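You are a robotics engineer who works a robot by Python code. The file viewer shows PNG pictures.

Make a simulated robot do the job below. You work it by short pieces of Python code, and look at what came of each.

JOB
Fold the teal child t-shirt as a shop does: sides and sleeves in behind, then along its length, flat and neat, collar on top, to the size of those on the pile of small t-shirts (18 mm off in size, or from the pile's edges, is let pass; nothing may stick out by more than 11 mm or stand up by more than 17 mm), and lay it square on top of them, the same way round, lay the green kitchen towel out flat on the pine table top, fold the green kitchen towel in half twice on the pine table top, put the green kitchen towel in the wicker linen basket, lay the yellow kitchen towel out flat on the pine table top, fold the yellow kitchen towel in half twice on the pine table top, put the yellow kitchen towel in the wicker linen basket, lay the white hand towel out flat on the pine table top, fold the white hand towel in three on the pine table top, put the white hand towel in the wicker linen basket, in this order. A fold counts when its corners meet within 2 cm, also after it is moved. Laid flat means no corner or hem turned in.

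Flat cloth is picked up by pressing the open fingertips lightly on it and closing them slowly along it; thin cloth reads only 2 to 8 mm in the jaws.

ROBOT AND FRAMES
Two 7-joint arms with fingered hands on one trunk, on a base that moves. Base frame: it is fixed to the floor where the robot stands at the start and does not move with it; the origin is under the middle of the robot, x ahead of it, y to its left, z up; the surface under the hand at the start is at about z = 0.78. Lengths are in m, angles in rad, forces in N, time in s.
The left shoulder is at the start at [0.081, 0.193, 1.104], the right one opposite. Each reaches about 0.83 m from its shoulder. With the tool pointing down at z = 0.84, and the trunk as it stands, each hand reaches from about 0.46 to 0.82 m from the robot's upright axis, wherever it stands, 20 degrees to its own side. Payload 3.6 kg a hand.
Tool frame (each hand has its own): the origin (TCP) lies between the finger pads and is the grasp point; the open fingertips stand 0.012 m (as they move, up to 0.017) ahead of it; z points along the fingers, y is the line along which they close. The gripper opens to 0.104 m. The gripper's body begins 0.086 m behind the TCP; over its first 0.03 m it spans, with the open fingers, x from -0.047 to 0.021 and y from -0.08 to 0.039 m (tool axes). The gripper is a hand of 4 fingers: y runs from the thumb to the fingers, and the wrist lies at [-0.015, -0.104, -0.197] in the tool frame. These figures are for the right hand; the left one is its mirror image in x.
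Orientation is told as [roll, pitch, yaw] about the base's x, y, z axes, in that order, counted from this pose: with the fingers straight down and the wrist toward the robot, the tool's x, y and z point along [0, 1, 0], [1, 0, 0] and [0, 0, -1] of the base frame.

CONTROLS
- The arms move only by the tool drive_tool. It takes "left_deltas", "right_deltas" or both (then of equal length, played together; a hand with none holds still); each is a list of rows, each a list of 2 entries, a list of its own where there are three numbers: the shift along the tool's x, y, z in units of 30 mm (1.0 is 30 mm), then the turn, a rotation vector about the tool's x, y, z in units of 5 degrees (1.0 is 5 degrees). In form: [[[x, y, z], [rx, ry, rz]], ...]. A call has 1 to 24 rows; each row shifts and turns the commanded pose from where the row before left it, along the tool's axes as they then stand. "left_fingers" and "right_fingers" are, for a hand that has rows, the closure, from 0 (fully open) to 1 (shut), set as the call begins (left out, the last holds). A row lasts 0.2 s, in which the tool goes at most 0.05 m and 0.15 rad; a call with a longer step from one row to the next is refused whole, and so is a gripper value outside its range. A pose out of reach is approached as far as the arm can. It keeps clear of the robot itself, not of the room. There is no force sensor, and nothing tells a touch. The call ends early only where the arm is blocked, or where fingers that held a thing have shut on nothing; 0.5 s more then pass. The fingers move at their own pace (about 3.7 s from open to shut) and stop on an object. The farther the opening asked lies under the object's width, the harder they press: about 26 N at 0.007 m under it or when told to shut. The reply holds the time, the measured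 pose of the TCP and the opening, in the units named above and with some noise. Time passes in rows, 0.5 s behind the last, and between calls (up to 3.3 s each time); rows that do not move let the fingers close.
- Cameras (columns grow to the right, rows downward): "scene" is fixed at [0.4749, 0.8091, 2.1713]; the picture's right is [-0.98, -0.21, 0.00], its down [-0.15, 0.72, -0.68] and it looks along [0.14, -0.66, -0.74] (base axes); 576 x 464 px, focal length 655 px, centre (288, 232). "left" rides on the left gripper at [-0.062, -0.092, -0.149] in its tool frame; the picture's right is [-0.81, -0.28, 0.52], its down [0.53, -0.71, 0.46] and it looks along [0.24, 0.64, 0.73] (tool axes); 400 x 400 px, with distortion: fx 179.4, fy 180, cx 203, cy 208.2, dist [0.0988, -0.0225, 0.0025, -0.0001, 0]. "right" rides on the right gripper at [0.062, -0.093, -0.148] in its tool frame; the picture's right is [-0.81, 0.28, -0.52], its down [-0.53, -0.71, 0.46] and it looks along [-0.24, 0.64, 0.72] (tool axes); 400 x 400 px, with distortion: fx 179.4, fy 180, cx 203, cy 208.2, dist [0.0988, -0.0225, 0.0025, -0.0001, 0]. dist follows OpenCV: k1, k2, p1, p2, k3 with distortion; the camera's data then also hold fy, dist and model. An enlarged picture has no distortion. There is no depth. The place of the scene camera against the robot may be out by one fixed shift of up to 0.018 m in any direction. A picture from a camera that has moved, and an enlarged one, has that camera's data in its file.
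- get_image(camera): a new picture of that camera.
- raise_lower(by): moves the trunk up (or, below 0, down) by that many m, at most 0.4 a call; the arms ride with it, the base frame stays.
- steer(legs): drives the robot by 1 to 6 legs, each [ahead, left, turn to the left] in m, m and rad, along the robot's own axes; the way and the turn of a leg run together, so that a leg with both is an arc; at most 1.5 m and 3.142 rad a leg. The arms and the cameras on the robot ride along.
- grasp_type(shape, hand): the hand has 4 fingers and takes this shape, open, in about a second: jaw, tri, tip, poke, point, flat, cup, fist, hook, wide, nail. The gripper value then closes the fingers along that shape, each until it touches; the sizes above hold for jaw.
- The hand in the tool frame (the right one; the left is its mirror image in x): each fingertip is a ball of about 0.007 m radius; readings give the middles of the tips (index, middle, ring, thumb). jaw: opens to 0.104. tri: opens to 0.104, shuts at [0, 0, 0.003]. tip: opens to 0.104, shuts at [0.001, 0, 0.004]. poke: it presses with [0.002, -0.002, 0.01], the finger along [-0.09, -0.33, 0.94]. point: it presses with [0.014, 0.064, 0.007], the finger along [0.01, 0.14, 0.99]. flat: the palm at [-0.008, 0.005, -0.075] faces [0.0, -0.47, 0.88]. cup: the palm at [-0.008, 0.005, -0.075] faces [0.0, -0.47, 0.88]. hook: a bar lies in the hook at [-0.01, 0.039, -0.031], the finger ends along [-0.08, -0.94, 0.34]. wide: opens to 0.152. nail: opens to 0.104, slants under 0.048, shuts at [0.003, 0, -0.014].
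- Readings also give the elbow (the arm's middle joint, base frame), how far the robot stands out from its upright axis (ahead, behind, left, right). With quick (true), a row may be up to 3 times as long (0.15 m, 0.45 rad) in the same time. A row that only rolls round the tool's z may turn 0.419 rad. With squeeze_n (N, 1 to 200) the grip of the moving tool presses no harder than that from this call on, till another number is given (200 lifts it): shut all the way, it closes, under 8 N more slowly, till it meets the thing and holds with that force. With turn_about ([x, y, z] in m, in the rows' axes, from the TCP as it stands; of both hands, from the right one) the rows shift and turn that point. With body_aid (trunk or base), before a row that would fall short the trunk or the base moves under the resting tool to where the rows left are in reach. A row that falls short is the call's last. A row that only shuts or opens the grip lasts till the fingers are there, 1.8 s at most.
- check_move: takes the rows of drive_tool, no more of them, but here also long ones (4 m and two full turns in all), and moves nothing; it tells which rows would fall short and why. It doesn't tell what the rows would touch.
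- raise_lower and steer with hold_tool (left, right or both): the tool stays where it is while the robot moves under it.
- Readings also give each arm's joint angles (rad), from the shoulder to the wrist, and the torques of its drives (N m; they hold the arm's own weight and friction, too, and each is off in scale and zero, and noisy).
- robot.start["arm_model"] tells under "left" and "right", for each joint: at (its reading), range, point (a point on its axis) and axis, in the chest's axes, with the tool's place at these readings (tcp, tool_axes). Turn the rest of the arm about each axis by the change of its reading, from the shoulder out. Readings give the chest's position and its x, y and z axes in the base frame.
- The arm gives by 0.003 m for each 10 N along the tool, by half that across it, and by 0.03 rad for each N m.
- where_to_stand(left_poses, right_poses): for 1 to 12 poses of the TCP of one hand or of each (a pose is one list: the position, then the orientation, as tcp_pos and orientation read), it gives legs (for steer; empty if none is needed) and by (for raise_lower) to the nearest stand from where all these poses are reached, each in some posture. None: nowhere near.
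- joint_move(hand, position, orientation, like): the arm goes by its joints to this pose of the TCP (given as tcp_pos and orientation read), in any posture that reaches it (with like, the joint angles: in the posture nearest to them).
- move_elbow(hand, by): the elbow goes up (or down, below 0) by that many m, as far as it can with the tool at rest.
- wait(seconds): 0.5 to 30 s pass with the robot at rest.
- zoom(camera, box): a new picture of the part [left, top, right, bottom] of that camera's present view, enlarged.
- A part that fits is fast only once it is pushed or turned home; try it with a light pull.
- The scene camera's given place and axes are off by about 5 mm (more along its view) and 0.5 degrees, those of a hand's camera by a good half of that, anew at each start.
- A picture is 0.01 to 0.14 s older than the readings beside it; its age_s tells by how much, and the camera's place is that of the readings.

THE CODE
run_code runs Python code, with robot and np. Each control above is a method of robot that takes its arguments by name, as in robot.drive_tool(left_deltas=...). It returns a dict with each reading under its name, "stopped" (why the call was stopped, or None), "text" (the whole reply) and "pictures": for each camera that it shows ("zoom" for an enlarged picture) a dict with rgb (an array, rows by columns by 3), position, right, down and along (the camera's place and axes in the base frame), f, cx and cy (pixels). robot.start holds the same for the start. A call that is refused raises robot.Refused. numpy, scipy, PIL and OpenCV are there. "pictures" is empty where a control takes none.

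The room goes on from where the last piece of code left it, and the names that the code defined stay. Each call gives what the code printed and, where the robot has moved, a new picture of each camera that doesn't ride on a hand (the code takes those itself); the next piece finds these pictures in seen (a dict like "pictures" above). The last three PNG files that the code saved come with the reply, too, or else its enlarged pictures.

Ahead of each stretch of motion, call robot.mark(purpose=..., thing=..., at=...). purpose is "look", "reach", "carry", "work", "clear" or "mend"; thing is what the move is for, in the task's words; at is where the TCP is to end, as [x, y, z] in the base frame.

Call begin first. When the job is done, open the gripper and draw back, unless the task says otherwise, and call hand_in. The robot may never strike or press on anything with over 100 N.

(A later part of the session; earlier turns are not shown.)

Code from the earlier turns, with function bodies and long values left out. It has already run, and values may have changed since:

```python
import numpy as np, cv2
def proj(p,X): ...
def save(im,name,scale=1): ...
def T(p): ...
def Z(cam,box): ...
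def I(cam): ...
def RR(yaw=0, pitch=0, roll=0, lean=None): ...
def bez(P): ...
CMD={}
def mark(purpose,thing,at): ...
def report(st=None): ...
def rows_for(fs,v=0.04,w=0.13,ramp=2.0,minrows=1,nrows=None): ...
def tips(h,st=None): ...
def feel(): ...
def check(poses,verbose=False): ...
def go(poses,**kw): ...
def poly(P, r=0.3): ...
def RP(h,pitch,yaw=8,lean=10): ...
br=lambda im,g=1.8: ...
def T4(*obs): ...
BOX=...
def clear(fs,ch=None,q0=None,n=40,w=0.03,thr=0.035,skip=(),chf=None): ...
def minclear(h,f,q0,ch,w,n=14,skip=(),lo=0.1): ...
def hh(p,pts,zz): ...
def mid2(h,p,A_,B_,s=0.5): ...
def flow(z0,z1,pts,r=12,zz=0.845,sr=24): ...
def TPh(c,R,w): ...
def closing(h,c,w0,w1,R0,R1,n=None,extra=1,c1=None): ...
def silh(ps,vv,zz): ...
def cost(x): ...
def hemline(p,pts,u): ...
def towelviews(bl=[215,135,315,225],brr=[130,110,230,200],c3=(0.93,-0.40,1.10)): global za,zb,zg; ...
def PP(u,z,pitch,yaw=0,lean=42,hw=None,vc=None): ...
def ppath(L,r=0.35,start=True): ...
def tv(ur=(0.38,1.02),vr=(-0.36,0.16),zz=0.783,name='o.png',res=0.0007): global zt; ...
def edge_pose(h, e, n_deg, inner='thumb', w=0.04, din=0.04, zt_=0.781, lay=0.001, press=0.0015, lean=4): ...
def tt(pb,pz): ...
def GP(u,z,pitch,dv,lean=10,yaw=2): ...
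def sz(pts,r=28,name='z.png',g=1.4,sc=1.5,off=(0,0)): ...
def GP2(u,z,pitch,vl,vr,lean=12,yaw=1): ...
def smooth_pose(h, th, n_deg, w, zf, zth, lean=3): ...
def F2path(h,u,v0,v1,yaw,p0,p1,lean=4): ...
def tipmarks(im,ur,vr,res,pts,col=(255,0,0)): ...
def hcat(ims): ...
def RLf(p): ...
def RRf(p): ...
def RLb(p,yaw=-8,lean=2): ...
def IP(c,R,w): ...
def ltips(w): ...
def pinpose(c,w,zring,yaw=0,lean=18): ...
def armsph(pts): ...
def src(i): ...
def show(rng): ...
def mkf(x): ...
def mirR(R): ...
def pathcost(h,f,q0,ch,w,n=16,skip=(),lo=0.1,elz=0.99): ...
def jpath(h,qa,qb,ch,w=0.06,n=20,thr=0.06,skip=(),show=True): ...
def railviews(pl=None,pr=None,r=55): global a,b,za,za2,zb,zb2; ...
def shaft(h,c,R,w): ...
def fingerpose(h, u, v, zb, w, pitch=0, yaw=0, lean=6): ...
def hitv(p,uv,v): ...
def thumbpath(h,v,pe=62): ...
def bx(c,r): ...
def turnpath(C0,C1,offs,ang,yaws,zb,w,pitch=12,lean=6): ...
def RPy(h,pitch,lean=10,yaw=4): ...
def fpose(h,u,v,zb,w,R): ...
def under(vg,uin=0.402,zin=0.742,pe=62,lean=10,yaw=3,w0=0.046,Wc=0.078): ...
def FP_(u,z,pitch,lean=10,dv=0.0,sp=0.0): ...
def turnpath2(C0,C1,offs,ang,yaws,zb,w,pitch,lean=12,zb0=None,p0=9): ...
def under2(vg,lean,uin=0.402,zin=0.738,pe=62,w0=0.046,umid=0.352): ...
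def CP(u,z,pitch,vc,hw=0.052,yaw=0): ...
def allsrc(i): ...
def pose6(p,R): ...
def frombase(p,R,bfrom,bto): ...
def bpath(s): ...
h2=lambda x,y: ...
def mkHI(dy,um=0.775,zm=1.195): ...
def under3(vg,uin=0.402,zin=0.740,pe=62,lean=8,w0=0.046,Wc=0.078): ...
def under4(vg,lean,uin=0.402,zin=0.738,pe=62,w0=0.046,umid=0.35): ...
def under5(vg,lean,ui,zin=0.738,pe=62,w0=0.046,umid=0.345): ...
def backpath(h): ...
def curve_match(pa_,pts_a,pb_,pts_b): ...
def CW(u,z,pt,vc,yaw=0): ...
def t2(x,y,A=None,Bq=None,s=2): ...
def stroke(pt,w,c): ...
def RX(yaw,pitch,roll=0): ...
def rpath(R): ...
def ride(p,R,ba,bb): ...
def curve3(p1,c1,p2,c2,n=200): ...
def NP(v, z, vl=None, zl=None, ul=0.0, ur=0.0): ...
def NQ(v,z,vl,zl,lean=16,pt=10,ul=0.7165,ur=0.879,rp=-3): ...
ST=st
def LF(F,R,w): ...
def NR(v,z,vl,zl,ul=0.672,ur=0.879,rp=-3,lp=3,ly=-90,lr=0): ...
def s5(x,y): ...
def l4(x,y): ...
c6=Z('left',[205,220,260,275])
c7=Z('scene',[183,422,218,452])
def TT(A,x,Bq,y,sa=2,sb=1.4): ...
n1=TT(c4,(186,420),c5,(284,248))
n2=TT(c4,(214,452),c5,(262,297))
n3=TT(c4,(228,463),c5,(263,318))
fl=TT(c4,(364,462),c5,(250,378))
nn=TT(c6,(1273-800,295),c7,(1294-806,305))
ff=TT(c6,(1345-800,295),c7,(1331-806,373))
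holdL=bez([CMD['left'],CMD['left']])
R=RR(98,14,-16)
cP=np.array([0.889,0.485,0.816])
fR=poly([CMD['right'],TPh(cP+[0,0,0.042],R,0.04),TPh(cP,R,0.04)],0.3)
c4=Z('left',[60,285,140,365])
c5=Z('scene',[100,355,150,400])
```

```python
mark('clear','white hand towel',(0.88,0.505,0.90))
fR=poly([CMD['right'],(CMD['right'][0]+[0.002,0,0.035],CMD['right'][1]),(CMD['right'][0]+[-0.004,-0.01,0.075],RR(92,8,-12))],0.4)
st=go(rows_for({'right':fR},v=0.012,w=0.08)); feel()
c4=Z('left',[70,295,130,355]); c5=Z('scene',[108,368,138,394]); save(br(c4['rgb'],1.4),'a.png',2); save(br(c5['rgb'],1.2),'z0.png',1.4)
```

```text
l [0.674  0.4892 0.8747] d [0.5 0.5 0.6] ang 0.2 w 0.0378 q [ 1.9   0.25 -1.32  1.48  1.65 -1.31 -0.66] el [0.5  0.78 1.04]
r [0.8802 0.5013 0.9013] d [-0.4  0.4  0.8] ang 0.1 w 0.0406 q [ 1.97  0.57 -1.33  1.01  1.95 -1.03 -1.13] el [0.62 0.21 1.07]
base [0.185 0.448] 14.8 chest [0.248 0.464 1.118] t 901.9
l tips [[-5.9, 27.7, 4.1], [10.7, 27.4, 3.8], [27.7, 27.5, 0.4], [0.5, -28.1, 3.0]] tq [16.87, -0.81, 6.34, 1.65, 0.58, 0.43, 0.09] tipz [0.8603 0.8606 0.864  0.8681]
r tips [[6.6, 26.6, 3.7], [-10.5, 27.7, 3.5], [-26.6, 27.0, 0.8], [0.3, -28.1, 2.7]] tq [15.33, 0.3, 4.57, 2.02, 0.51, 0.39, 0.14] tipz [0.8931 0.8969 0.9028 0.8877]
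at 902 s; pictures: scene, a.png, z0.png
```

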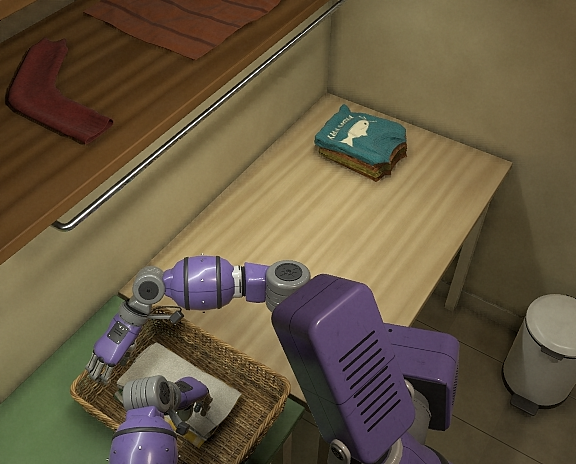

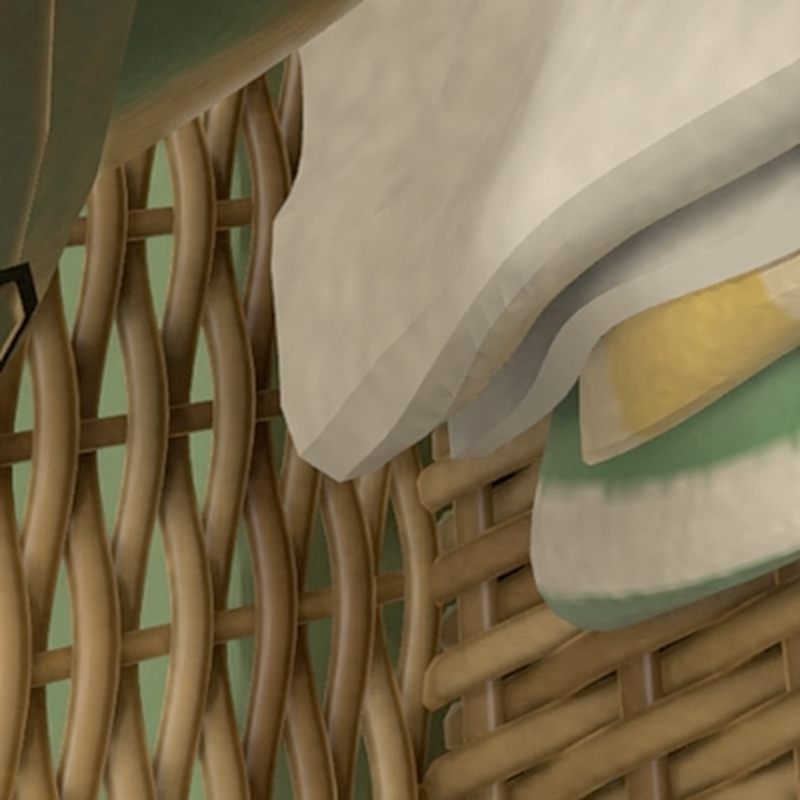

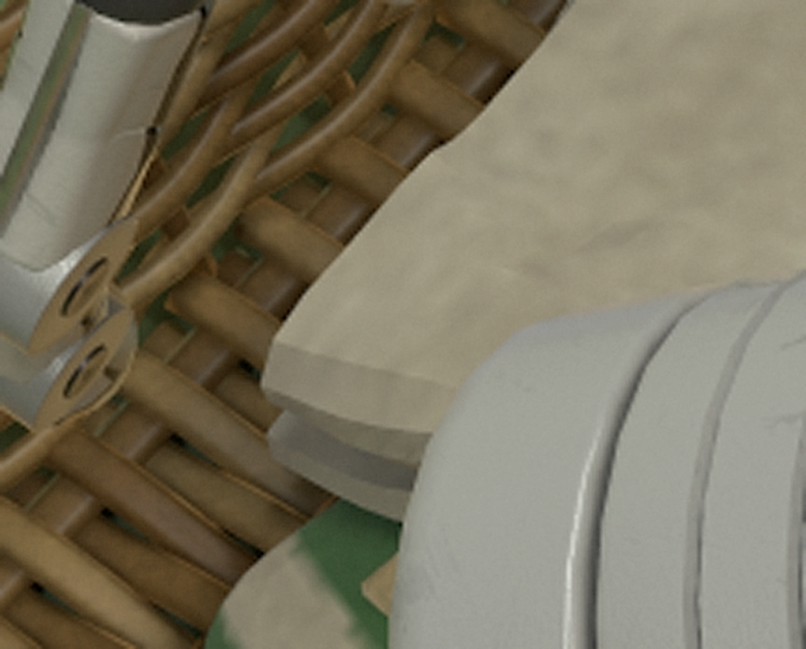

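```python
n1=TT(c4,(298,457),c5,(274,342)); n2=TT(c4,(338,482),c5,(261,385)); fl=TT(c4,(450,445),c5,(268,432)); fl2=TT(c4,(452,458),c5,(268,450))
print(n1,n2,fl,fl2)
for n_ in (n1,n2):
    for f_ in (fl,fl2): print(np.linalg.norm(n_[0]-f_[0]).round(4),(n_[0]-f_[0]).round(4))
# retreat plan: left hand back out of the basket, camera looking into the near end
for p,pt,yaw,le in [((0.63,0.42,0.96),55,0,10),((0.62,0.44,0.95),50,10,14),((0.60,0.43,0.97),58,5,10)]:
    R=RP('left',pt,yaw,le); cam=np.array(p)+R@np.array([-0.062,-0.092,-0.149]); print(cam.round(3),np.degrees(np.arctan2(cam[2]-0.82,0.647-cam[0])).round(0))
    fL=poly([CMD['left'],(CMD['left'][0]+[-0.005,0,0.06],RR(-70,0,0)),(np.array(p),R)],0.45)
    fR=poly([CMD['right'],(CMD['right'][0]+[-0.02,-0.03,0.07],RR(80,8,-8)),(np.array([0.76,0.25,1.02]),RP('right',15,25,15))],0.45)
    clear({'left':fL,'right':fR},w=0.08,thr=0.04)
```

```text
(array([0.903 , 0.4936, 0.8241]), [[1.2, 4.5], [4.2, -5.7]]) (array([0.9035, 0.4965, 0.8191]), [[1.2, 4.1], [3.8, -5.3]]) (array([0.9099, 0.4935, 0.7999]), [[1.9, 6.0], [5.8, -8.4]]) (array([0.9075, 0.4955, 0.8015]), [[2.1, 6.3], [6.0, -8.8]])
0.0252 [-0.0069  0.0001  0.0242]
0.0231 [-0.0045 -0.0019  0.0226]
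0.0205 [-0.0064  0.003   0.0192]
0.0181 [-0.004   0.001   0.0176]
[0.448 0.385 0.975] 38.0
left err 0.0 margin 0.13 (0.85, 4) q [ 1.19  0.18 -1.4   2.3  -0.76 -1.42  1.15] el [0.39 0.73 0.86] | 
right err 0.0 margin 0.49 (1.0, 4) q [ 2.2   1.59 -1.38  2.02  1.58 -0.91  0.32] el [ 0.42 -0.01  1.11] | bskL 0.034@0.00#0, bskF 0.033@0.00#2
  arms apart 0.081@0.15 #7 #12
[0.437 0.432 0.98 ] 37.0
left err 0.0 margin 0.08 (0.95, 4) q [ 1.22  0.33 -1.31  2.43 -0.46 -1.31  1.02] el [0.38 0.78 0.87] | bskN 0.032@1.00#3
right err 0.0 margin 0.49 (1.0, 4) q [ 2.2   1.59 -1.38  2.02  1.58 -0.91  0.32] el [ 0.42 -0.01  1.11] | bskL 0.034@0.00#0, bskF 0.033@0.00#2
  arms apart 0.081@0.15 #7 #12
[0.416 0.403 0.973] 34.0
left err 0.0 margin 0.04 (0.88, 4) q [ 1.17  0.24 -1.44  2.42 -0.8  -1.4   1.05] el [0.38 0.75 0.85] | bskN 0.038@0.97#3
right err 0.0 margin 0.49 (1.0, 4) q [ 2.2   1.59 -1.38  2.02  1.58 -0.91  0.32] el [ 0.42 -0.01  1.11] | bskL 0.034@0.00#0, bskF 0.033@0.00#2
  arms apart 0.081@0.15 #7 #12
at 902 s; pictures: none, as the robot has not moved
```

```python
b=I('right'); q_=proj(b,np.array([0.902,0.494,0.815]))[0]; print(q_,np.array(b['position']).round(3))
c8=Z('right',bx(q_,32)); save(br(c8['rgb'],1.3),'a.png',2); save(b['rgb'],'b.png',2)
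```

```text
[166.02420681 281.80923884] [0.789 0.39  1.02 ]
at 902 s; pictures: a.png, b.png
```

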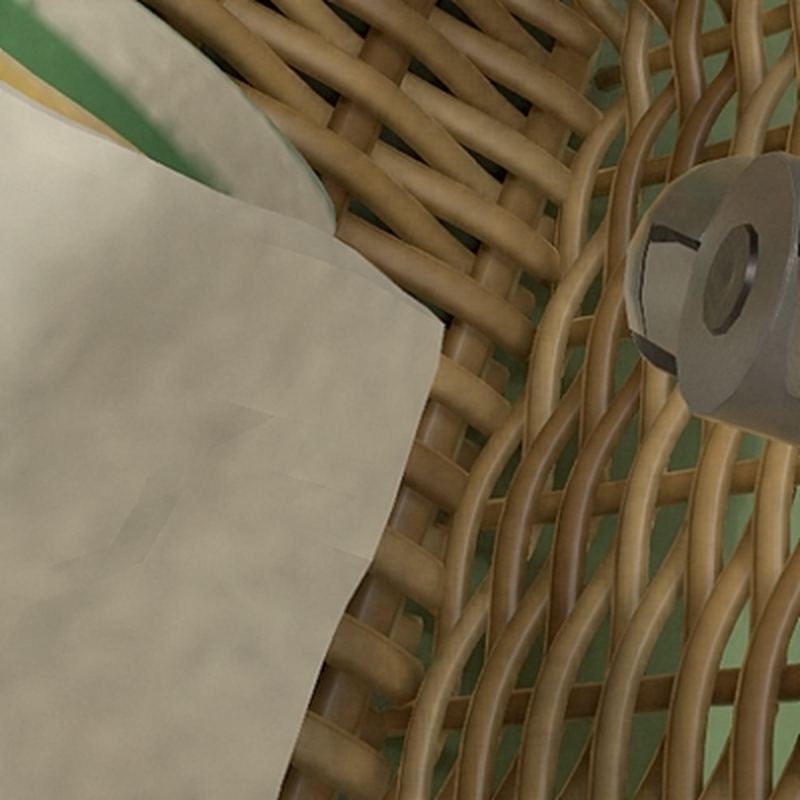

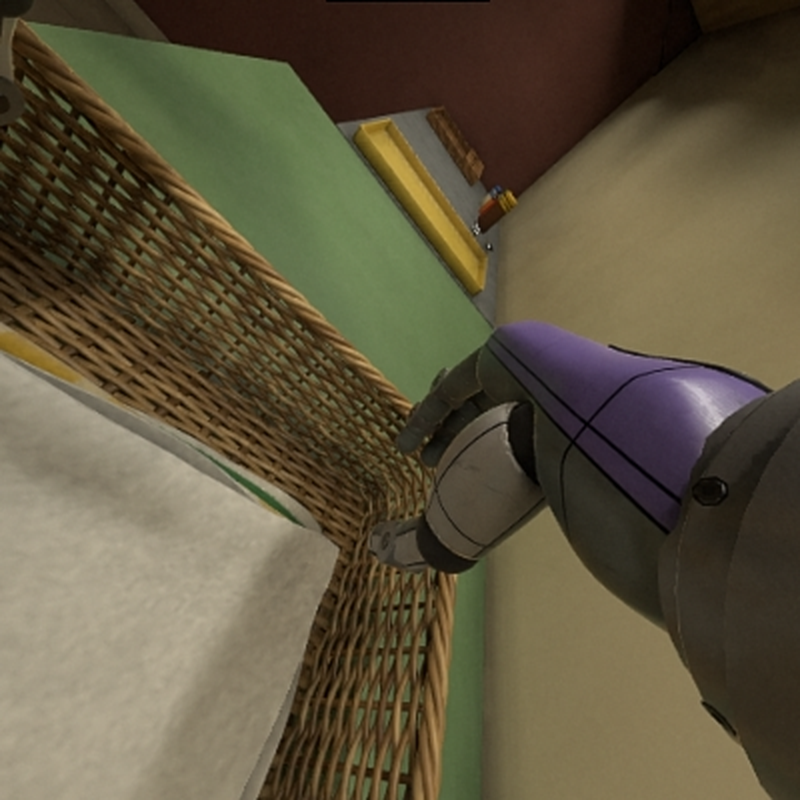

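```python
nt=T4((c4,(298/2,457/2)),(c8,(443/2,327/2))); print(nt)
off=proj(c5,nt[0])[0]-np.array([274,342])/1.4; print('scene offset px',off)
offL=proj(c4,nt[0])[0]-np.array([298,457])/2; print(offL)
def TC(x,y): return T4((c4,tuple(np.array(x)/2+offL)),(c5,tuple(np.array(y)/1.4+off)))
n2=TC((338,482),(261,385)); fl=TC((450,445),(268,432)); fl2=TC((452,458),(268,450)); print(n2,fl,fl2)
for n_ in (nt,n2):
    for f_ in (fl,fl2): print(np.linalg.norm(n_[0]-f_[0]).round(4),(n_[0]-f_[0]).round(4))
c9=Z('left',[92,320,112,340]); c10=Z('scene',[113,380,125,390]); save(br(c9['rgb'],1.5),'a.png',2); save(br(c10['rgb'],1.3),'z0.png',1.4)
```

```text
(array([0.8936, 0.4952, 0.8315]), [[-1.3, 1.2], [-1.5, 0.5]])
scene offset px [35.6781428   8.10866969]
[-1.3423763   1.03861613]
(array([0.8939, 0.4981, 0.8268]), [[-0.0, -0.1], [-0.1, 0.1]]) (array([0.8997, 0.4953, 0.8085]), [[0.7, 2.3], [2.1, -3.1]]) (array([0.8974, 0.4973, 0.8101]), [[0.9, 2.6], [2.4, -3.6]])
0.0238 [-0.0061 -0.0001  0.023 ]
0.0218 [-0.0038 -0.0021  0.0214]
0.0194 [-0.0058  0.0028  0.0183]
0.0171 [-0.0035  0.0008  0.0167]
at 902 s; pictures: a.png, z0.png
```

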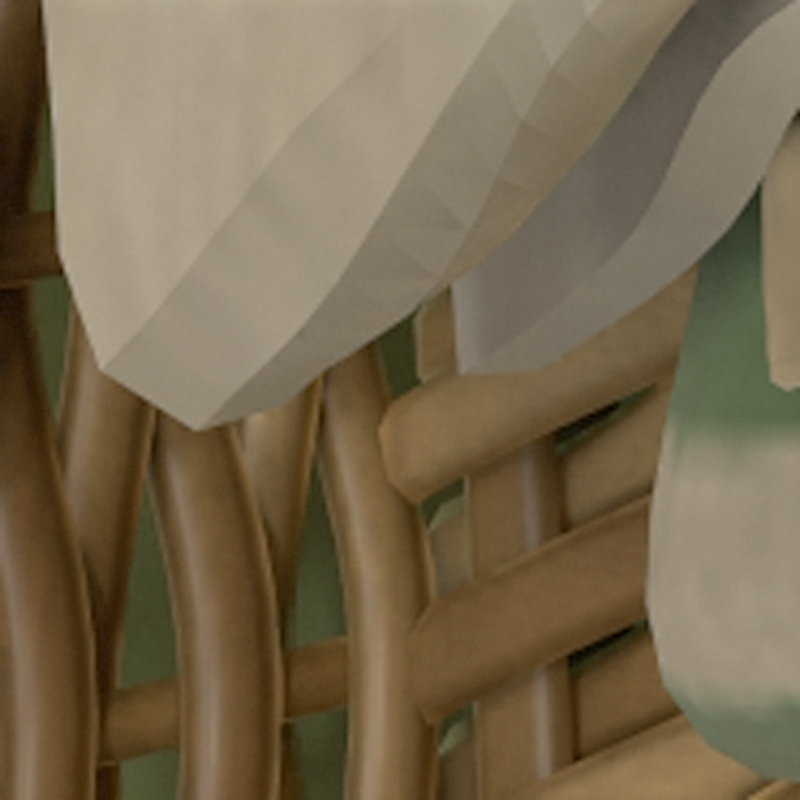

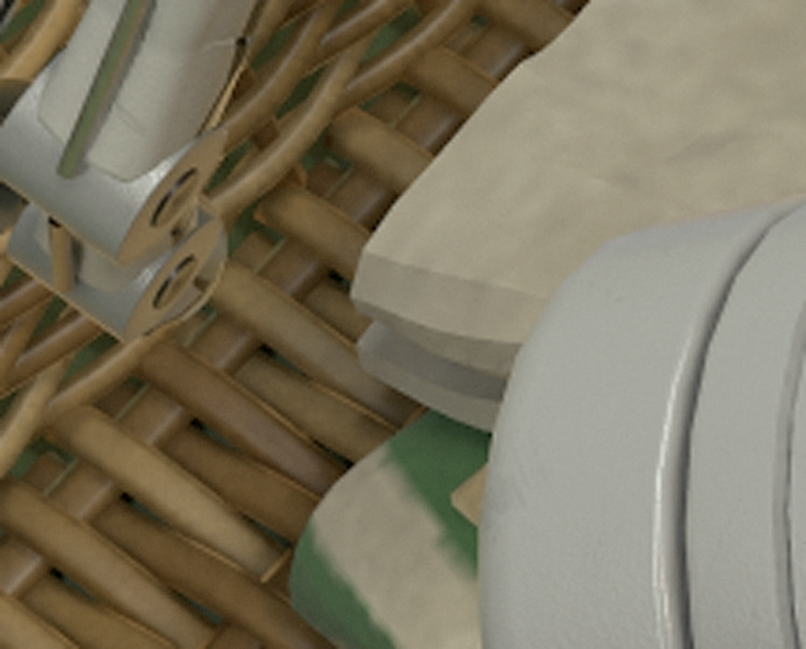

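```python
R=RR(95,12,-14)
pts=[(0.865,0.483,0.858),(0.865,0.483,0.831),(0.878,0.483,0.829)]
fR=poly([CMD['right']]+[TPh(np.array(c),R,0.04) for c in pts],0.25)
clear({'right':fR,'left':holdL},w=0.04,thr=0.03)
c4b=Z('left',[70,285,140,355]); c6b=Z('left',[205,220,260,275])
mark('work','white hand towel',(0.874,0.509,0.838))
st=go(rows_for({'right':fR},v=0.008,w=0.08)); feel(); print(tips('right').round(4))
c4=Z('left',[70,285,140,355]); c6=Z('left',[205,220,260,275]); save(br(np.vstack([np.hstack([c4b['rgb'],c6b['rgb']]),np.hstack([c4['rgb'],c6['rgb']])]),1.4),'a.png',1.6)
```

```text
right err 0.0 margin 0.68 (1.0, 4) q [ 1.82  0.56 -1.28  0.98  2.01 -0.94 -1.33] el [0.61 0.21 1.03] | bskF 0.028@1.00#2
left err 0.0 margin 0.65 (0.0, 2) q [ 1.9   0.25 -1.33  1.48  1.64 -1.31 -0.66] el [0.49 0.78 1.04] | 
  arms apart 0.054@0.57 #7 #12
l [0.674  0.4892 0.8747] d [0.5 0.5 0.6] ang 0.2 w 0.0378 q [ 1.9   0.25 -1.32  1.48  1.65 -1.31 -0.66] el [0.5  0.78 1.04]
r [0.8751 0.5101 0.8382] d [0.2 0.6 0.6] ang 0.1 w 0.0406 q [ 1.83  0.56 -1.3   0.99  2.02 -0.93 -1.33] el [0.61 0.21 1.03]
base [0.185 0.448] 14.8 chest [0.248 0.464 1.117] t 904.5
l tips [[-5.9, 27.7, 4.1], [10.7, 27.4, 3.8], [27.7, 27.5, 0.4], [0.5, -28.1, 3.0]] tq [16.57, -0.7, 6.45, 1.59, 0.61, 0.42, 0.07] tipz [0.8603 0.8606 0.864  0.8681]
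r tips [[6.6, 26.6, 3.7], [-10.5, 27.7, 3.5], [-26.6, 27.0, 0.8], [0.3, -28.1, 2.7]] tq [15.34, 0.94, 4.5, 2.76, 0.55, 0.37, 0.13] tipz [0.8317 0.8362 0.8424 0.8227]
[[0.8673 0.5366 0.8387]
 [0.8837 0.5382 0.8432]
 [0.8988 0.5374 0.8494]
 [0.8778 0.4833 0.8297]]
at 905 s; pictures: scene, a.png
```

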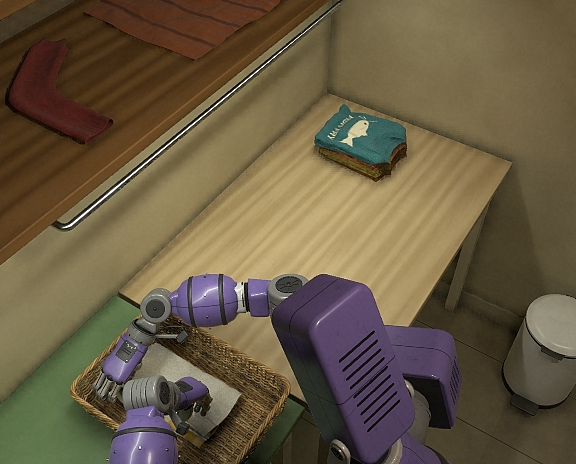

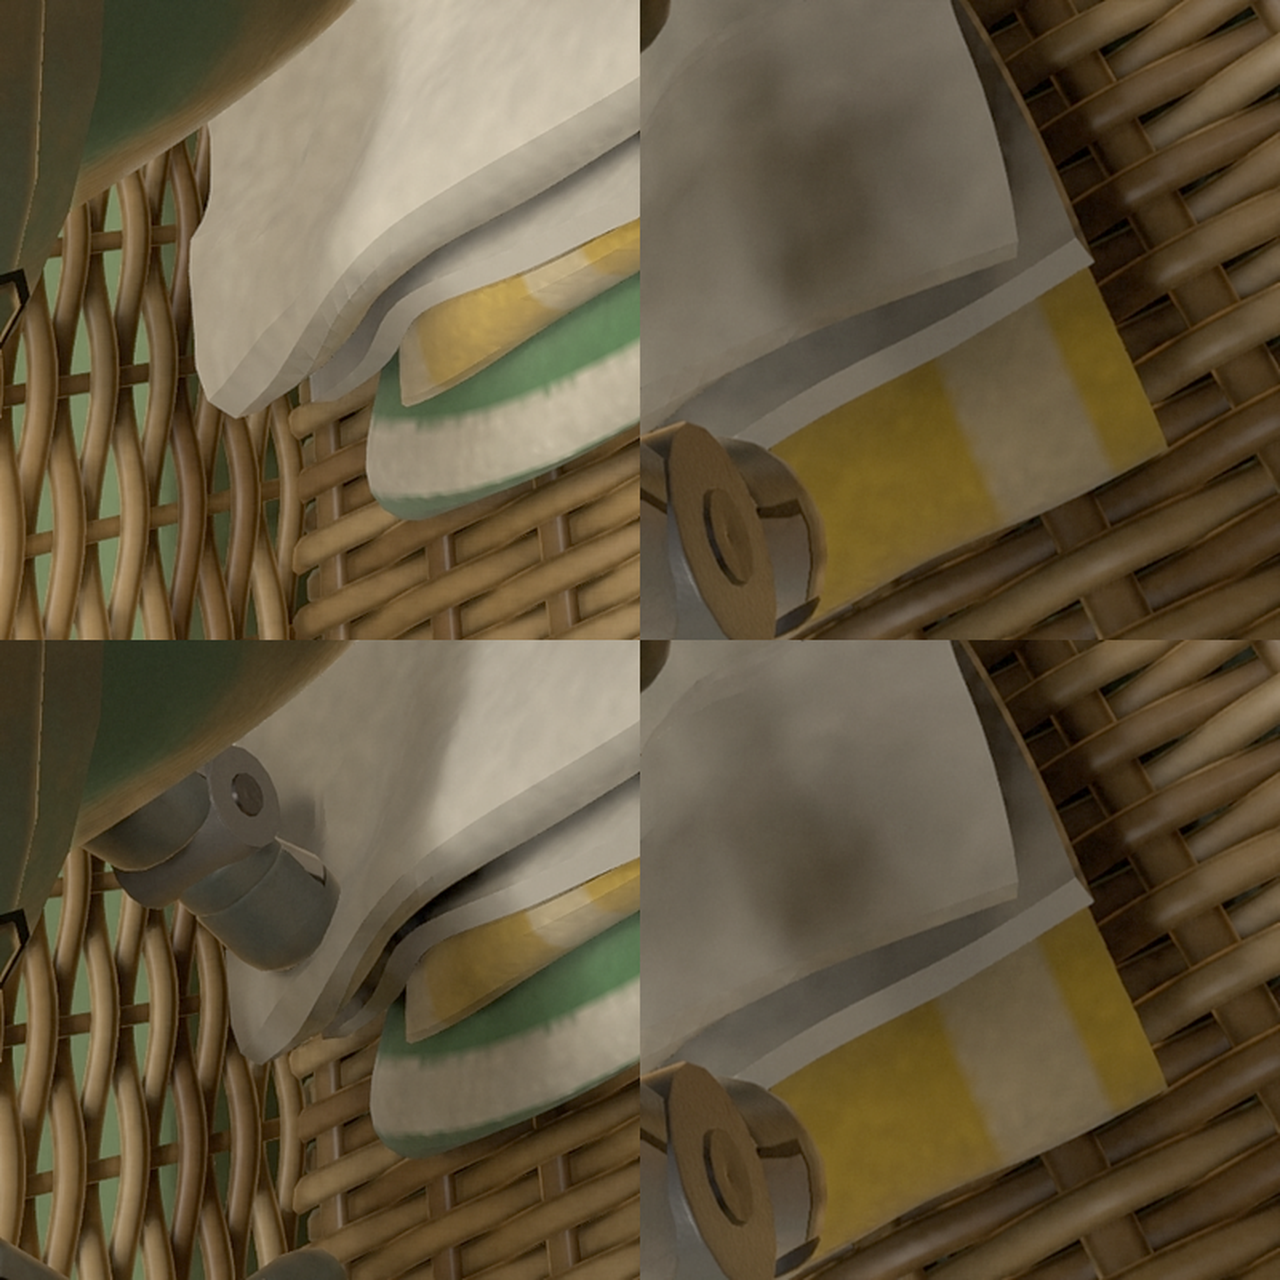

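```python
mark('clear','white hand towel',(0.875,0.50,0.90))
fR=poly([CMD['right'],(CMD['right'][0]+[0.002,0,0.03],CMD['right'][1]),(np.array([0.88,0.501,0.90]),RR(92,8,-12))],0.4)
st=go(rows_for({'right':fR},v=0.012,w=0.08),quiet=True)
b=I('right'); q_=proj(b,np.array([0.902,0.494,0.815]))[0]; c8=Z('right',bx(q_,32))
c4=Z('left',[85,310,125,350]); c5=Z('scene',[108,372,134,394]); save(br(np.hstack([c4['rgb'],c8['rgb']]),1.4),'a.png',2); save(br(c5['rgb'],1.3),'z0.png',1.4)
```

```text
at 906 s; pictures: scene, a.png, z0.png
```

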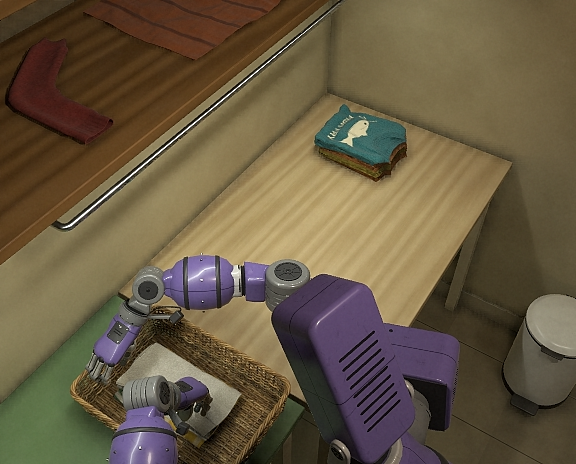

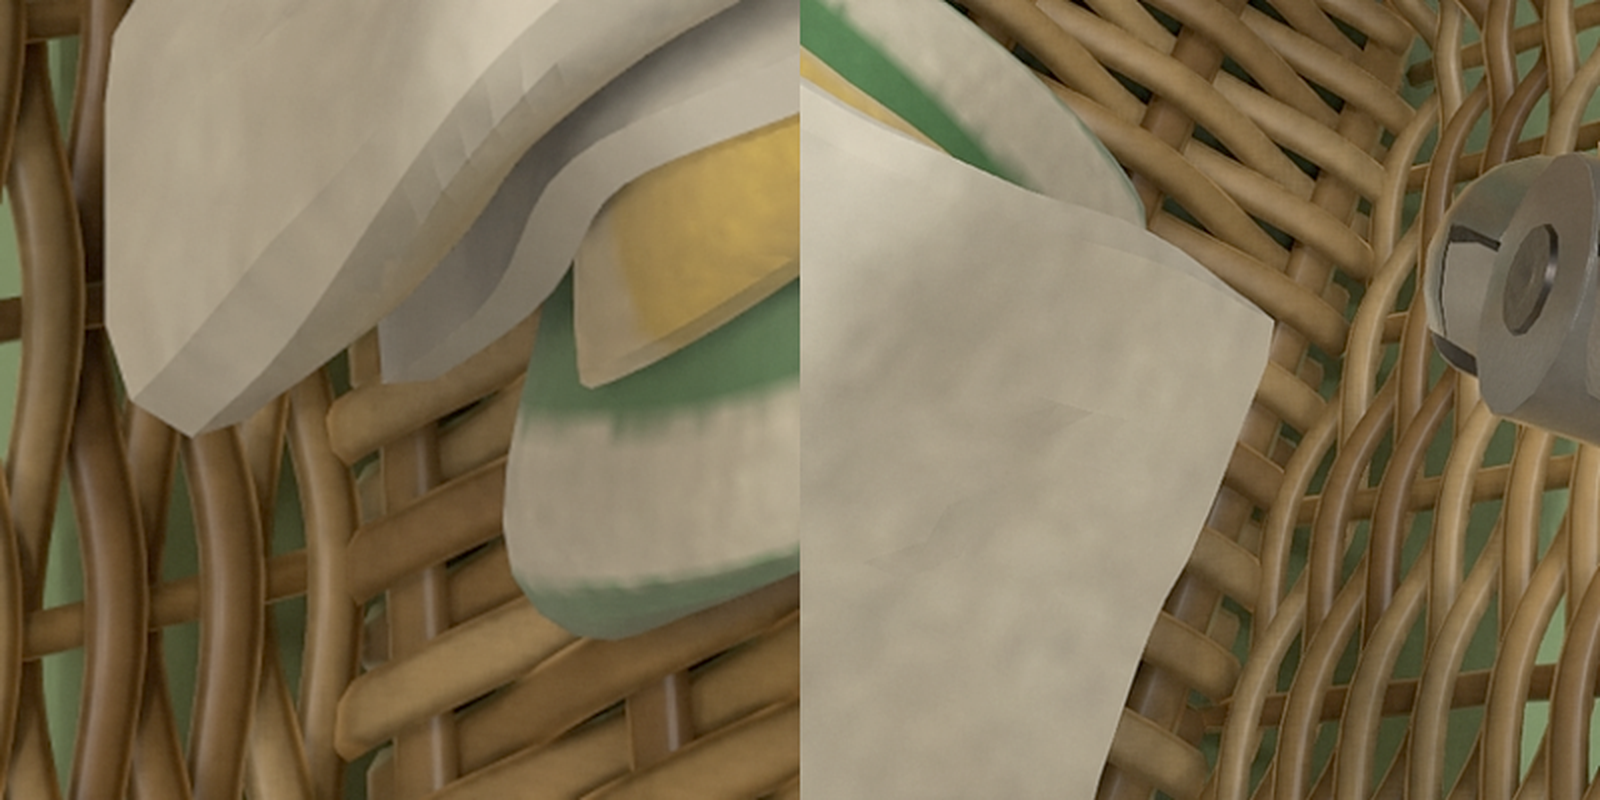

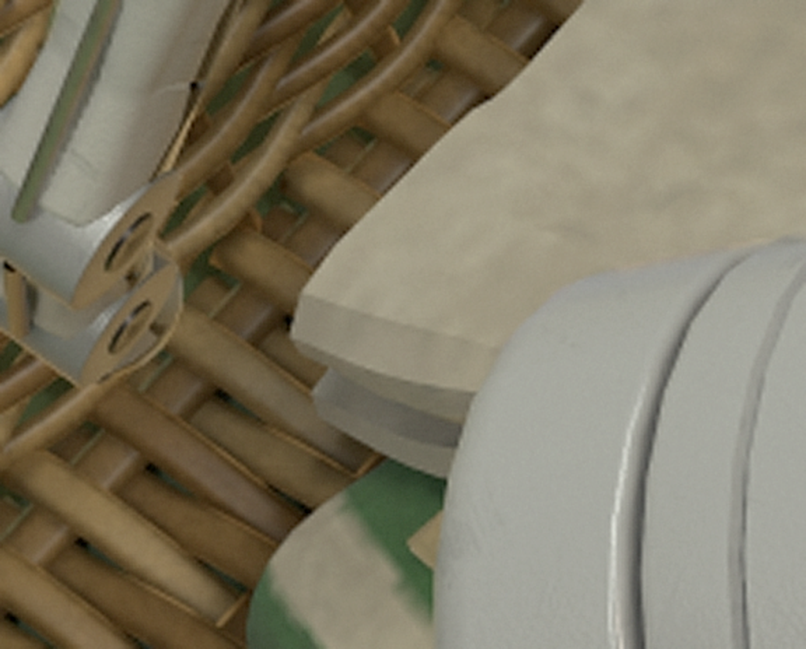

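```python
nt=T4((c4,(131/2,400/2)),(c8,((1273-800)/2,322/2))); print(nt)
off=proj(c5,nt[0])[0]-np.array([302,293])/1.4; offL=proj(c4,nt[0])[0]-np.array([131,400])/2; print(off,offL)
n2=TC((192,437),(292,337)); fl=TC((383,381),(313,398)); fl2=TC((437,378),(318,421)); print(n2,fl,fl2)
fm=(fl[0]+fl2[0])/2; print('thickness check',np.linalg.norm(fl[0]-fl2[0]).round(4))
for n_ in (nt,n2): print(np.linalg.norm(n_[0]-fm).round(4),(n_[0]-fm).round(4))
print('yellow corner',TC((592,387),(408,548)))
```

```text
(array([0.8955, 0.4962, 0.8321]), [[-5.9, 5.5], [-4.4, 1.5]])
[32.17691371  7.70180866] [-5.66034421  5.632839  ]
(array([0.8953, 0.4992, 0.8277]), [[-0.2, -0.5], [-0.3, 0.4]]) (array([0.8987, 0.4971, 0.8096]), [[0.6, 1.7], [1.0, -1.6]]) (array([0.8991, 0.4973, 0.8046]), [[0.4, 1.1], [0.7, -1.1]])
thickness check 0.005
0.0252 [-0.0034 -0.001   0.025 ]
0.021 [-0.0036  0.002   0.0206]
yellow corner (array([0.8799, 0.504 , 0.8072]), [[0.1, 0.2], [0.1, -0.2]])
at 906 s; pictures: none, as the robot has not moved
```

```python
def IX(c,R,w): return (np.array(c)-R@np.array([0.0063,w/2+0.0072,0.004]),R)
Ws=0.08
for R in (RR(92,-28,-22),RR(100,-28,-22),RR(92,-22,-22)):
    p,_=IX((0.897,0.514,0.797),R,Ws); t=Ws/2+0.0072
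    tp=p+np.array([[0.0063,t,0.004],[-0.011,t,0.0043],[-0.0275,t,0],[0,-t,0.003]])@R.T; print(p.round(3),tp.round(3).tolist())
    fR=poly([CMD['right'],IX((0.895,0.514,0.865),R,Ws),IX((0.897,0.514,0.797),R,Ws),IX((0.897,0.488,0.797),R,Ws),IX((0.897,0.488,0.822),R,Ws)],0.25)
    clear({'right':fR,'left':holdL},w=Ws,thr=0.03)
    P=rows_for({'right':fR},v=0.012,w=0.1); print(len(P['right']),check(P))
a=I('left'); s=I('scene')
cw=Z('left',[60,280,170,390]); save(br(cw['rgb'],1.3),'a.png',2)
```

```text
[0.903 0.475 0.825] [[0.897, 0.514, 0.797], [0.913, 0.517, 0.802], [0.927, 0.523, 0.811], [0.905, 0.432, 0.844]]
right err 0.0 margin 0.61 (0.5, 4) q [ 2.12  0.43 -1.7   0.99  1.55 -1.1  -0.97] el [0.63 0.26 1.1 ] | bskL 0.028@0.47#7, bskF 0.001@0.78#2
left err 0.0 margin 0.65 (0.0, 2) q [ 1.9   0.25 -1.33  1.48  1.64 -1.31 -0.66] el [0.49 0.78 1.04] | 
  arms apart 0.031@0.53 #10 #14
18 True
[0.908 0.477 0.825] [[0.897, 0.514, 0.797], [0.912, 0.52, 0.802], [0.925, 0.527, 0.811], [0.917, 0.434, 0.844]]
right err 0.0 margin 0.57 (0.5, 4) q [ 2.1   0.43 -1.66  0.96  1.59 -1.11 -1.17] el [0.63 0.26 1.09] | bskL 0.028@0.47#7, bskF 0.002@0.57#2
left err 0.0 margin 0.65 (0.0, 2) q [ 1.9   0.25 -1.33  1.48  1.64 -1.31 -0.66] el [0.49 0.78 1.04] | 
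  arms apart 0.036@0.53 #10 #14
18 True
[0.903 0.473 0.82 ] [[0.897, 0.514, 0.797], [0.913, 0.517, 0.803], [0.927, 0.521, 0.812], [0.905, 0.428, 0.835]]
right err 0.0 margin 0.67 (0.5, 4) q [ 2.09  0.5  -1.65  1.04  1.58 -1.04 -1.  ] el [0.62 0.23 1.09] | bskF 0.001@0.62#2
left err 0.0 margin 0.65 (0.0, 2) q [ 1.9   0.25 -1.33  1.48  1.64 -1.31 -0.66] el [0.49 0.78 1.04] | 
  arms apart 0.045@0.53 #7 #14
17 True
at 906 s; pictures: scene, a.png
```

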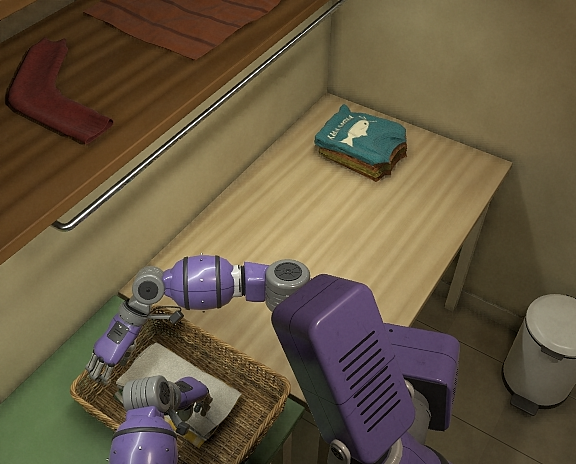

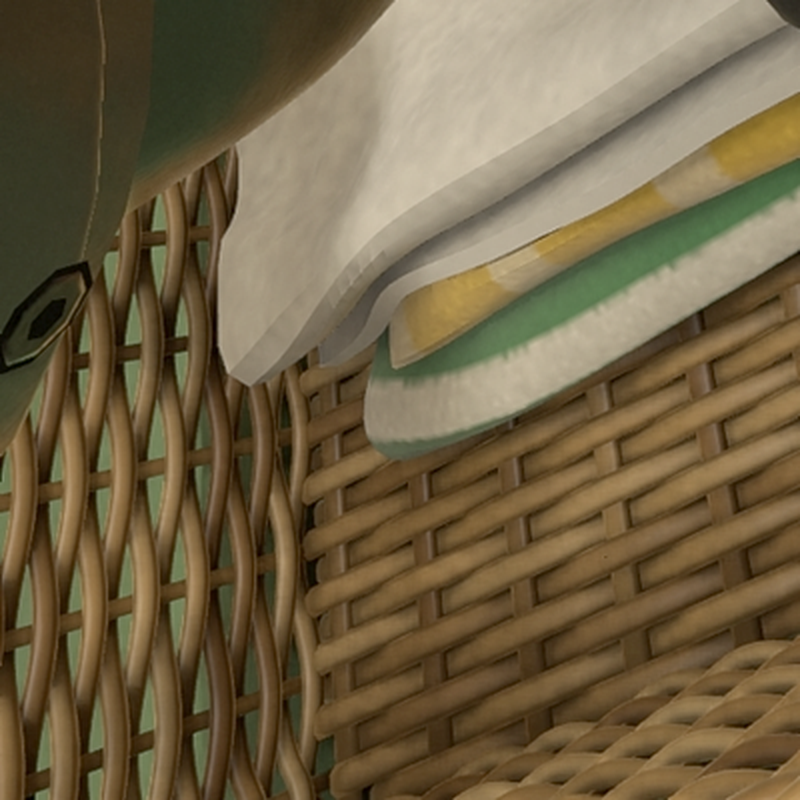

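```python
report()
print(tips('right'))
```

```text
l [0.6739 0.4891 0.8746] d [0.4 0.5 0.5] ang 0.2 w 0.0378 q [ 1.9   0.25 -1.32  1.48  1.65 -1.31 -0.66] el [0.5  0.78 1.04]
r [0.8808 0.5012 0.9007] d [0.8 0.2 0.7] ang 0.3 w 0.0406 q [ 1.98  0.57 -1.35  1.01  1.98 -1.02 -1.14] el [0.62 0.21 1.07]
base [0.185 0.448] 14.8 chest [0.248 0.464 1.117] t 906.4
[[0.87426948 0.52806647 0.89956982]
 [0.89094105 0.52915418 0.9033824 ]
 [0.90618927 0.5280948  0.90915815]
 [0.88194318 0.47381631 0.89401871]]
at 906 s; pictures: none, as the robot has not moved
```

```python
a=I('right'); b=Z('left',[70,295,140,365]); c=Z('scene',[100,310,290,464])
save(br(a['rgb'],1.3),'a.png',2); save(br(b['rgb'],1.3),'b.png',1); save(br(c['rgb']),'c.png',1)
print(a['rgb'].shape,b['rgb'].shape,c['rgb'].shape)
for X in [(0.895,0.499,0.828),(0.899,0.497,0.807),(0.897,0.514,0.797),(0.88,0.504,0.807)]:
    print(X,proj(a,X),proj(b,X),proj(c,X))
print(BOX)
```

```text
(400, 400, 3) (400, 400, 3) (464, 576, 3)
(0.895, 0.499, 0.828) [[169.71162161 272.59011254]] [[135.89971261 214.77274627]] [[ 56.43002295 222.953121  ]]
(0.899, 0.497, 0.807) [[161.65910733 279.62528004]] [[199.00259109 199.75392448]] [[ 59.53811767 232.36932582]]
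(0.897, 0.514, 0.797) [[161.04588676 268.89637024]] [[241.20517952 262.66121621]] [[ 48.55765738 256.82747277]]
(0.88, 0.504, 0.807) [[152.54418305 267.18744745]] [[250.998839   202.05966845]] [[ 71.6518219  251.43169009]]
{'table': ([0.418, -0.8, 0.74], [1.113, 0.281, 0.781]), 'pile': ([0.71, -0.685, 0.78], [0.97, -0.478, 0.868]), 'wallR': ([-1, -2, 0], [2, -0.805, 3]), 'wallB': ([1.113, -2, 0], [2, 2, 3]), 'shelf': ([0.735, -0.8, 1.53], [1.2, 0.9, 1.57]), 'rail': ([0.935, -0.65, 1.28], [0.955, 0.5, 1.3]), 'bskR': ([0.55, 0.3, 0.78], [0.95, 0.32, 0.885]), 'bskL': ([0.55, 0.585, 0.78], [0.95, 0.605, 0.885]), 'bskN': ([0.545, 0.3, 0.78], [0.565, 0.605, 0.885]), 'bskF': ([0.935, 0.3, 0.78], [0.955, 0.605, 0.885])}
at 906 s; pictures: a.png, b.png, c.png
```

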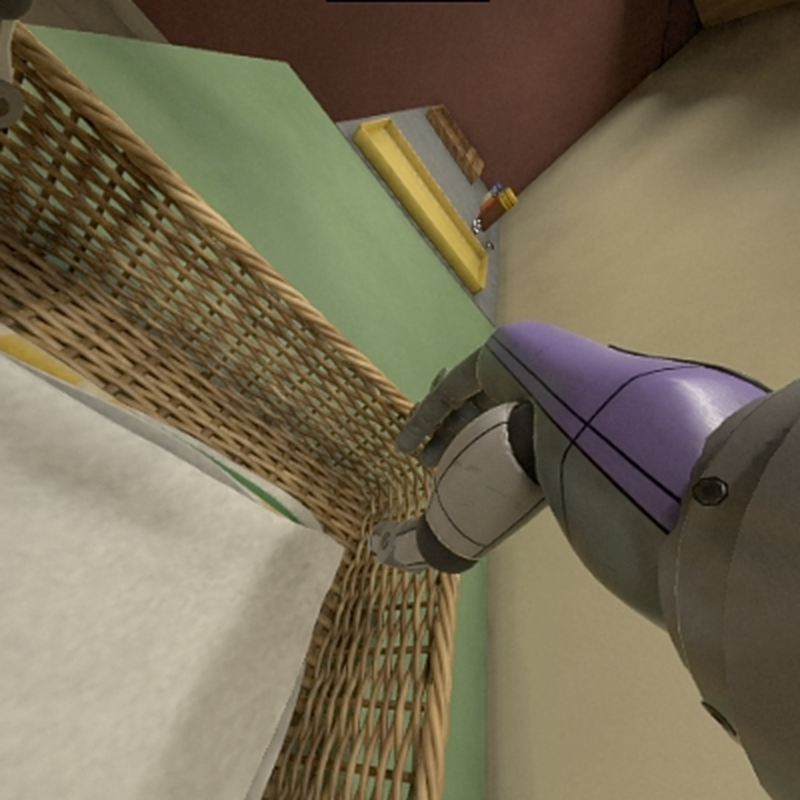

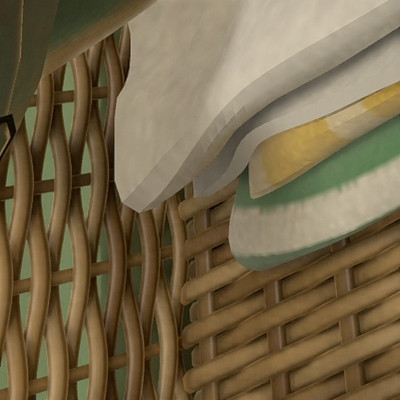

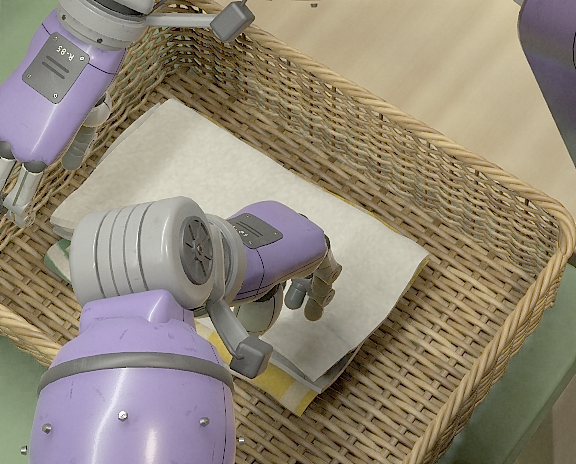

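```python
Ws=0.08
for yaw,pit,rol in [(96,-28,-22),(96,-28,-28),(100,-28,-26),(104,-28,-26)]:
    Rs=RR(yaw,pit,rol)
    W=[(0.895,0.514,0.865),(0.896,0.514,0.797),(0.896,0.488,0.797),(0.896,0.488,0.822)]
    f=poly([CMD['right']]+[IX(c,Rs,Ws) for c in W],0.2)
    print(yaw,pit,rol); clear({'right':f},w=Ws,thr=0.02)
    p,R=IX(W[2],Rs,Ws)
    tp=np.array([[0.0063,Ws/2+0.0072,0.004],[-0.011,Ws/2+0.0072,0.004],[-0.028,Ws/2+0.008,0],[0,-Ws/2-0.008,0.003]])
    print((p+tp@R.T).round(3))
```

```text
96 -28 -22
right err 0.0 margin 0.6 (0.5, 4) q [ 2.11  0.44 -1.68  0.98  1.56 -1.1  -1.07] el [0.63 0.25 1.1 ] | bskF 0.003@0.57#2
[[0.896 0.488 0.797]
 [0.912 0.493 0.803]
 [0.925 0.5   0.811]
 [0.91  0.407 0.845]]
96 -28 -28
right err 0.0 margin 0.72 (0.0, 4) q [ 2.11  0.51 -1.71  1.14  1.47 -1.01 -1.01] el [0.62 0.23 1.1 ] | bskF 0.005@0.60#2
[[0.896 0.488 0.797]
 [0.911 0.493 0.804]
 [0.923 0.501 0.814]
 [0.91  0.407 0.845]]
100 -28 -26
right err 0.0 margin 0.7 (0.5, 4) q [ 2.1   0.49 -1.68  1.07  1.53 -1.05 -1.13] el [0.62 0.24 1.09] | bskF 0.005@0.57#2
[[0.896 0.488 0.797]
 [0.911 0.494 0.804]
 [0.923 0.502 0.813]
 [0.915 0.408 0.845]]
104 -28 -26
right err 0.0 margin 0.67 (0.5, 4) q [ 2.09  0.49 -1.65  1.05  1.56 -1.05 -1.23] el [0.62 0.24 1.09] | bskF 0.006@0.57#2
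[[0.896 0.488 0.797]
 [0.91  0.495 0.804]
 [0.922 0.504 0.813]
 [0.921 0.409 0.845]]
at 906 s; pictures: none, as the robot has not moved
```

```python
Rs=RR(100,-28,-26)
W=[(0.897,0.518,0.86),(0.898,0.518,0.80)]
f=poly([CMD['right']]+[IX(c,Rs,Ws) for c in W],0.3)
mark('mend','white hand towel',IX(W[-1],Rs,Ws)[0])
st=go(rows_for({'right':f},v=0.015,w=0.09),rw=Ws)
print(tips('right').round(4)); feel()
b=Z('left',[60,285,150,375]); a=I('right')
save(br(b['rgb'],1.3),'b.png',2); save(br(a['rgb'],1.3),'a.png',2)
for X in [(0.895,0.499,0.828),(0.899,0.497,0.807),tips('right')[0]]:
    print(X,proj(b,X)*2,proj(a,X)*2)
```

```text
l [0.674  0.4893 0.8747] d [0.5 0.6 0.6] ang 0.2 w 0.0378 q [ 1.9   0.25 -1.32  1.48  1.65 -1.31 -0.66] el [0.49 0.78 1.04]
r [0.9081 0.4815 0.8282] d [-0.5  0.9  0.4] ang 0.4 w 0.0803 q [ 2.05  0.39 -1.66  0.96  1.51 -1.03 -1.13] el [0.63 0.27 1.08]
base [0.185 0.448] 14.8 chest [0.248 0.464 1.118] t 909.5
[[0.8971 0.5188 0.8005]
 [0.9136 0.5251 0.8075]
 [0.9239 0.5322 0.8169]
 [0.9175 0.4384 0.848 ]]
l tips [[-5.9, 27.7, 4.1], [10.7, 27.4, 3.8], [27.7, 27.5, 0.4], [0.5, -28.1, 3.0]] tq [16.5, -0.57, 6.26, 1.72, 0.61, 0.41, 0.07] tipz [0.8603 0.8606 0.864  0.8681]
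r tips [[6.6, 47.1, 4.0], [-12.4, 46.8, 4.5], [-27.3, 47.0, -0.2], [-0.2, -48.2, 3.5]] tq [15.86, -0.03, 4.52, 0.58, 0.09, 0.36, 0.06] tipz [0.7935 0.8005 0.8099 0.841 ]
(0.895, 0.499, 0.828) [[299.72390051 426.0829763 ]] [[420.65594311 448.5216533 ]]
(0.899, 0.497, 0.807) [[398.12765063 402.66397329]] [[397.3532939  446.75404976]]
[0.89713144 0.51879489 0.80052292] [[447.61835234 537.98424901]] [[415.91280269 419.05138421]]
at 909 s; pictures: scene, b.png, a.png
```

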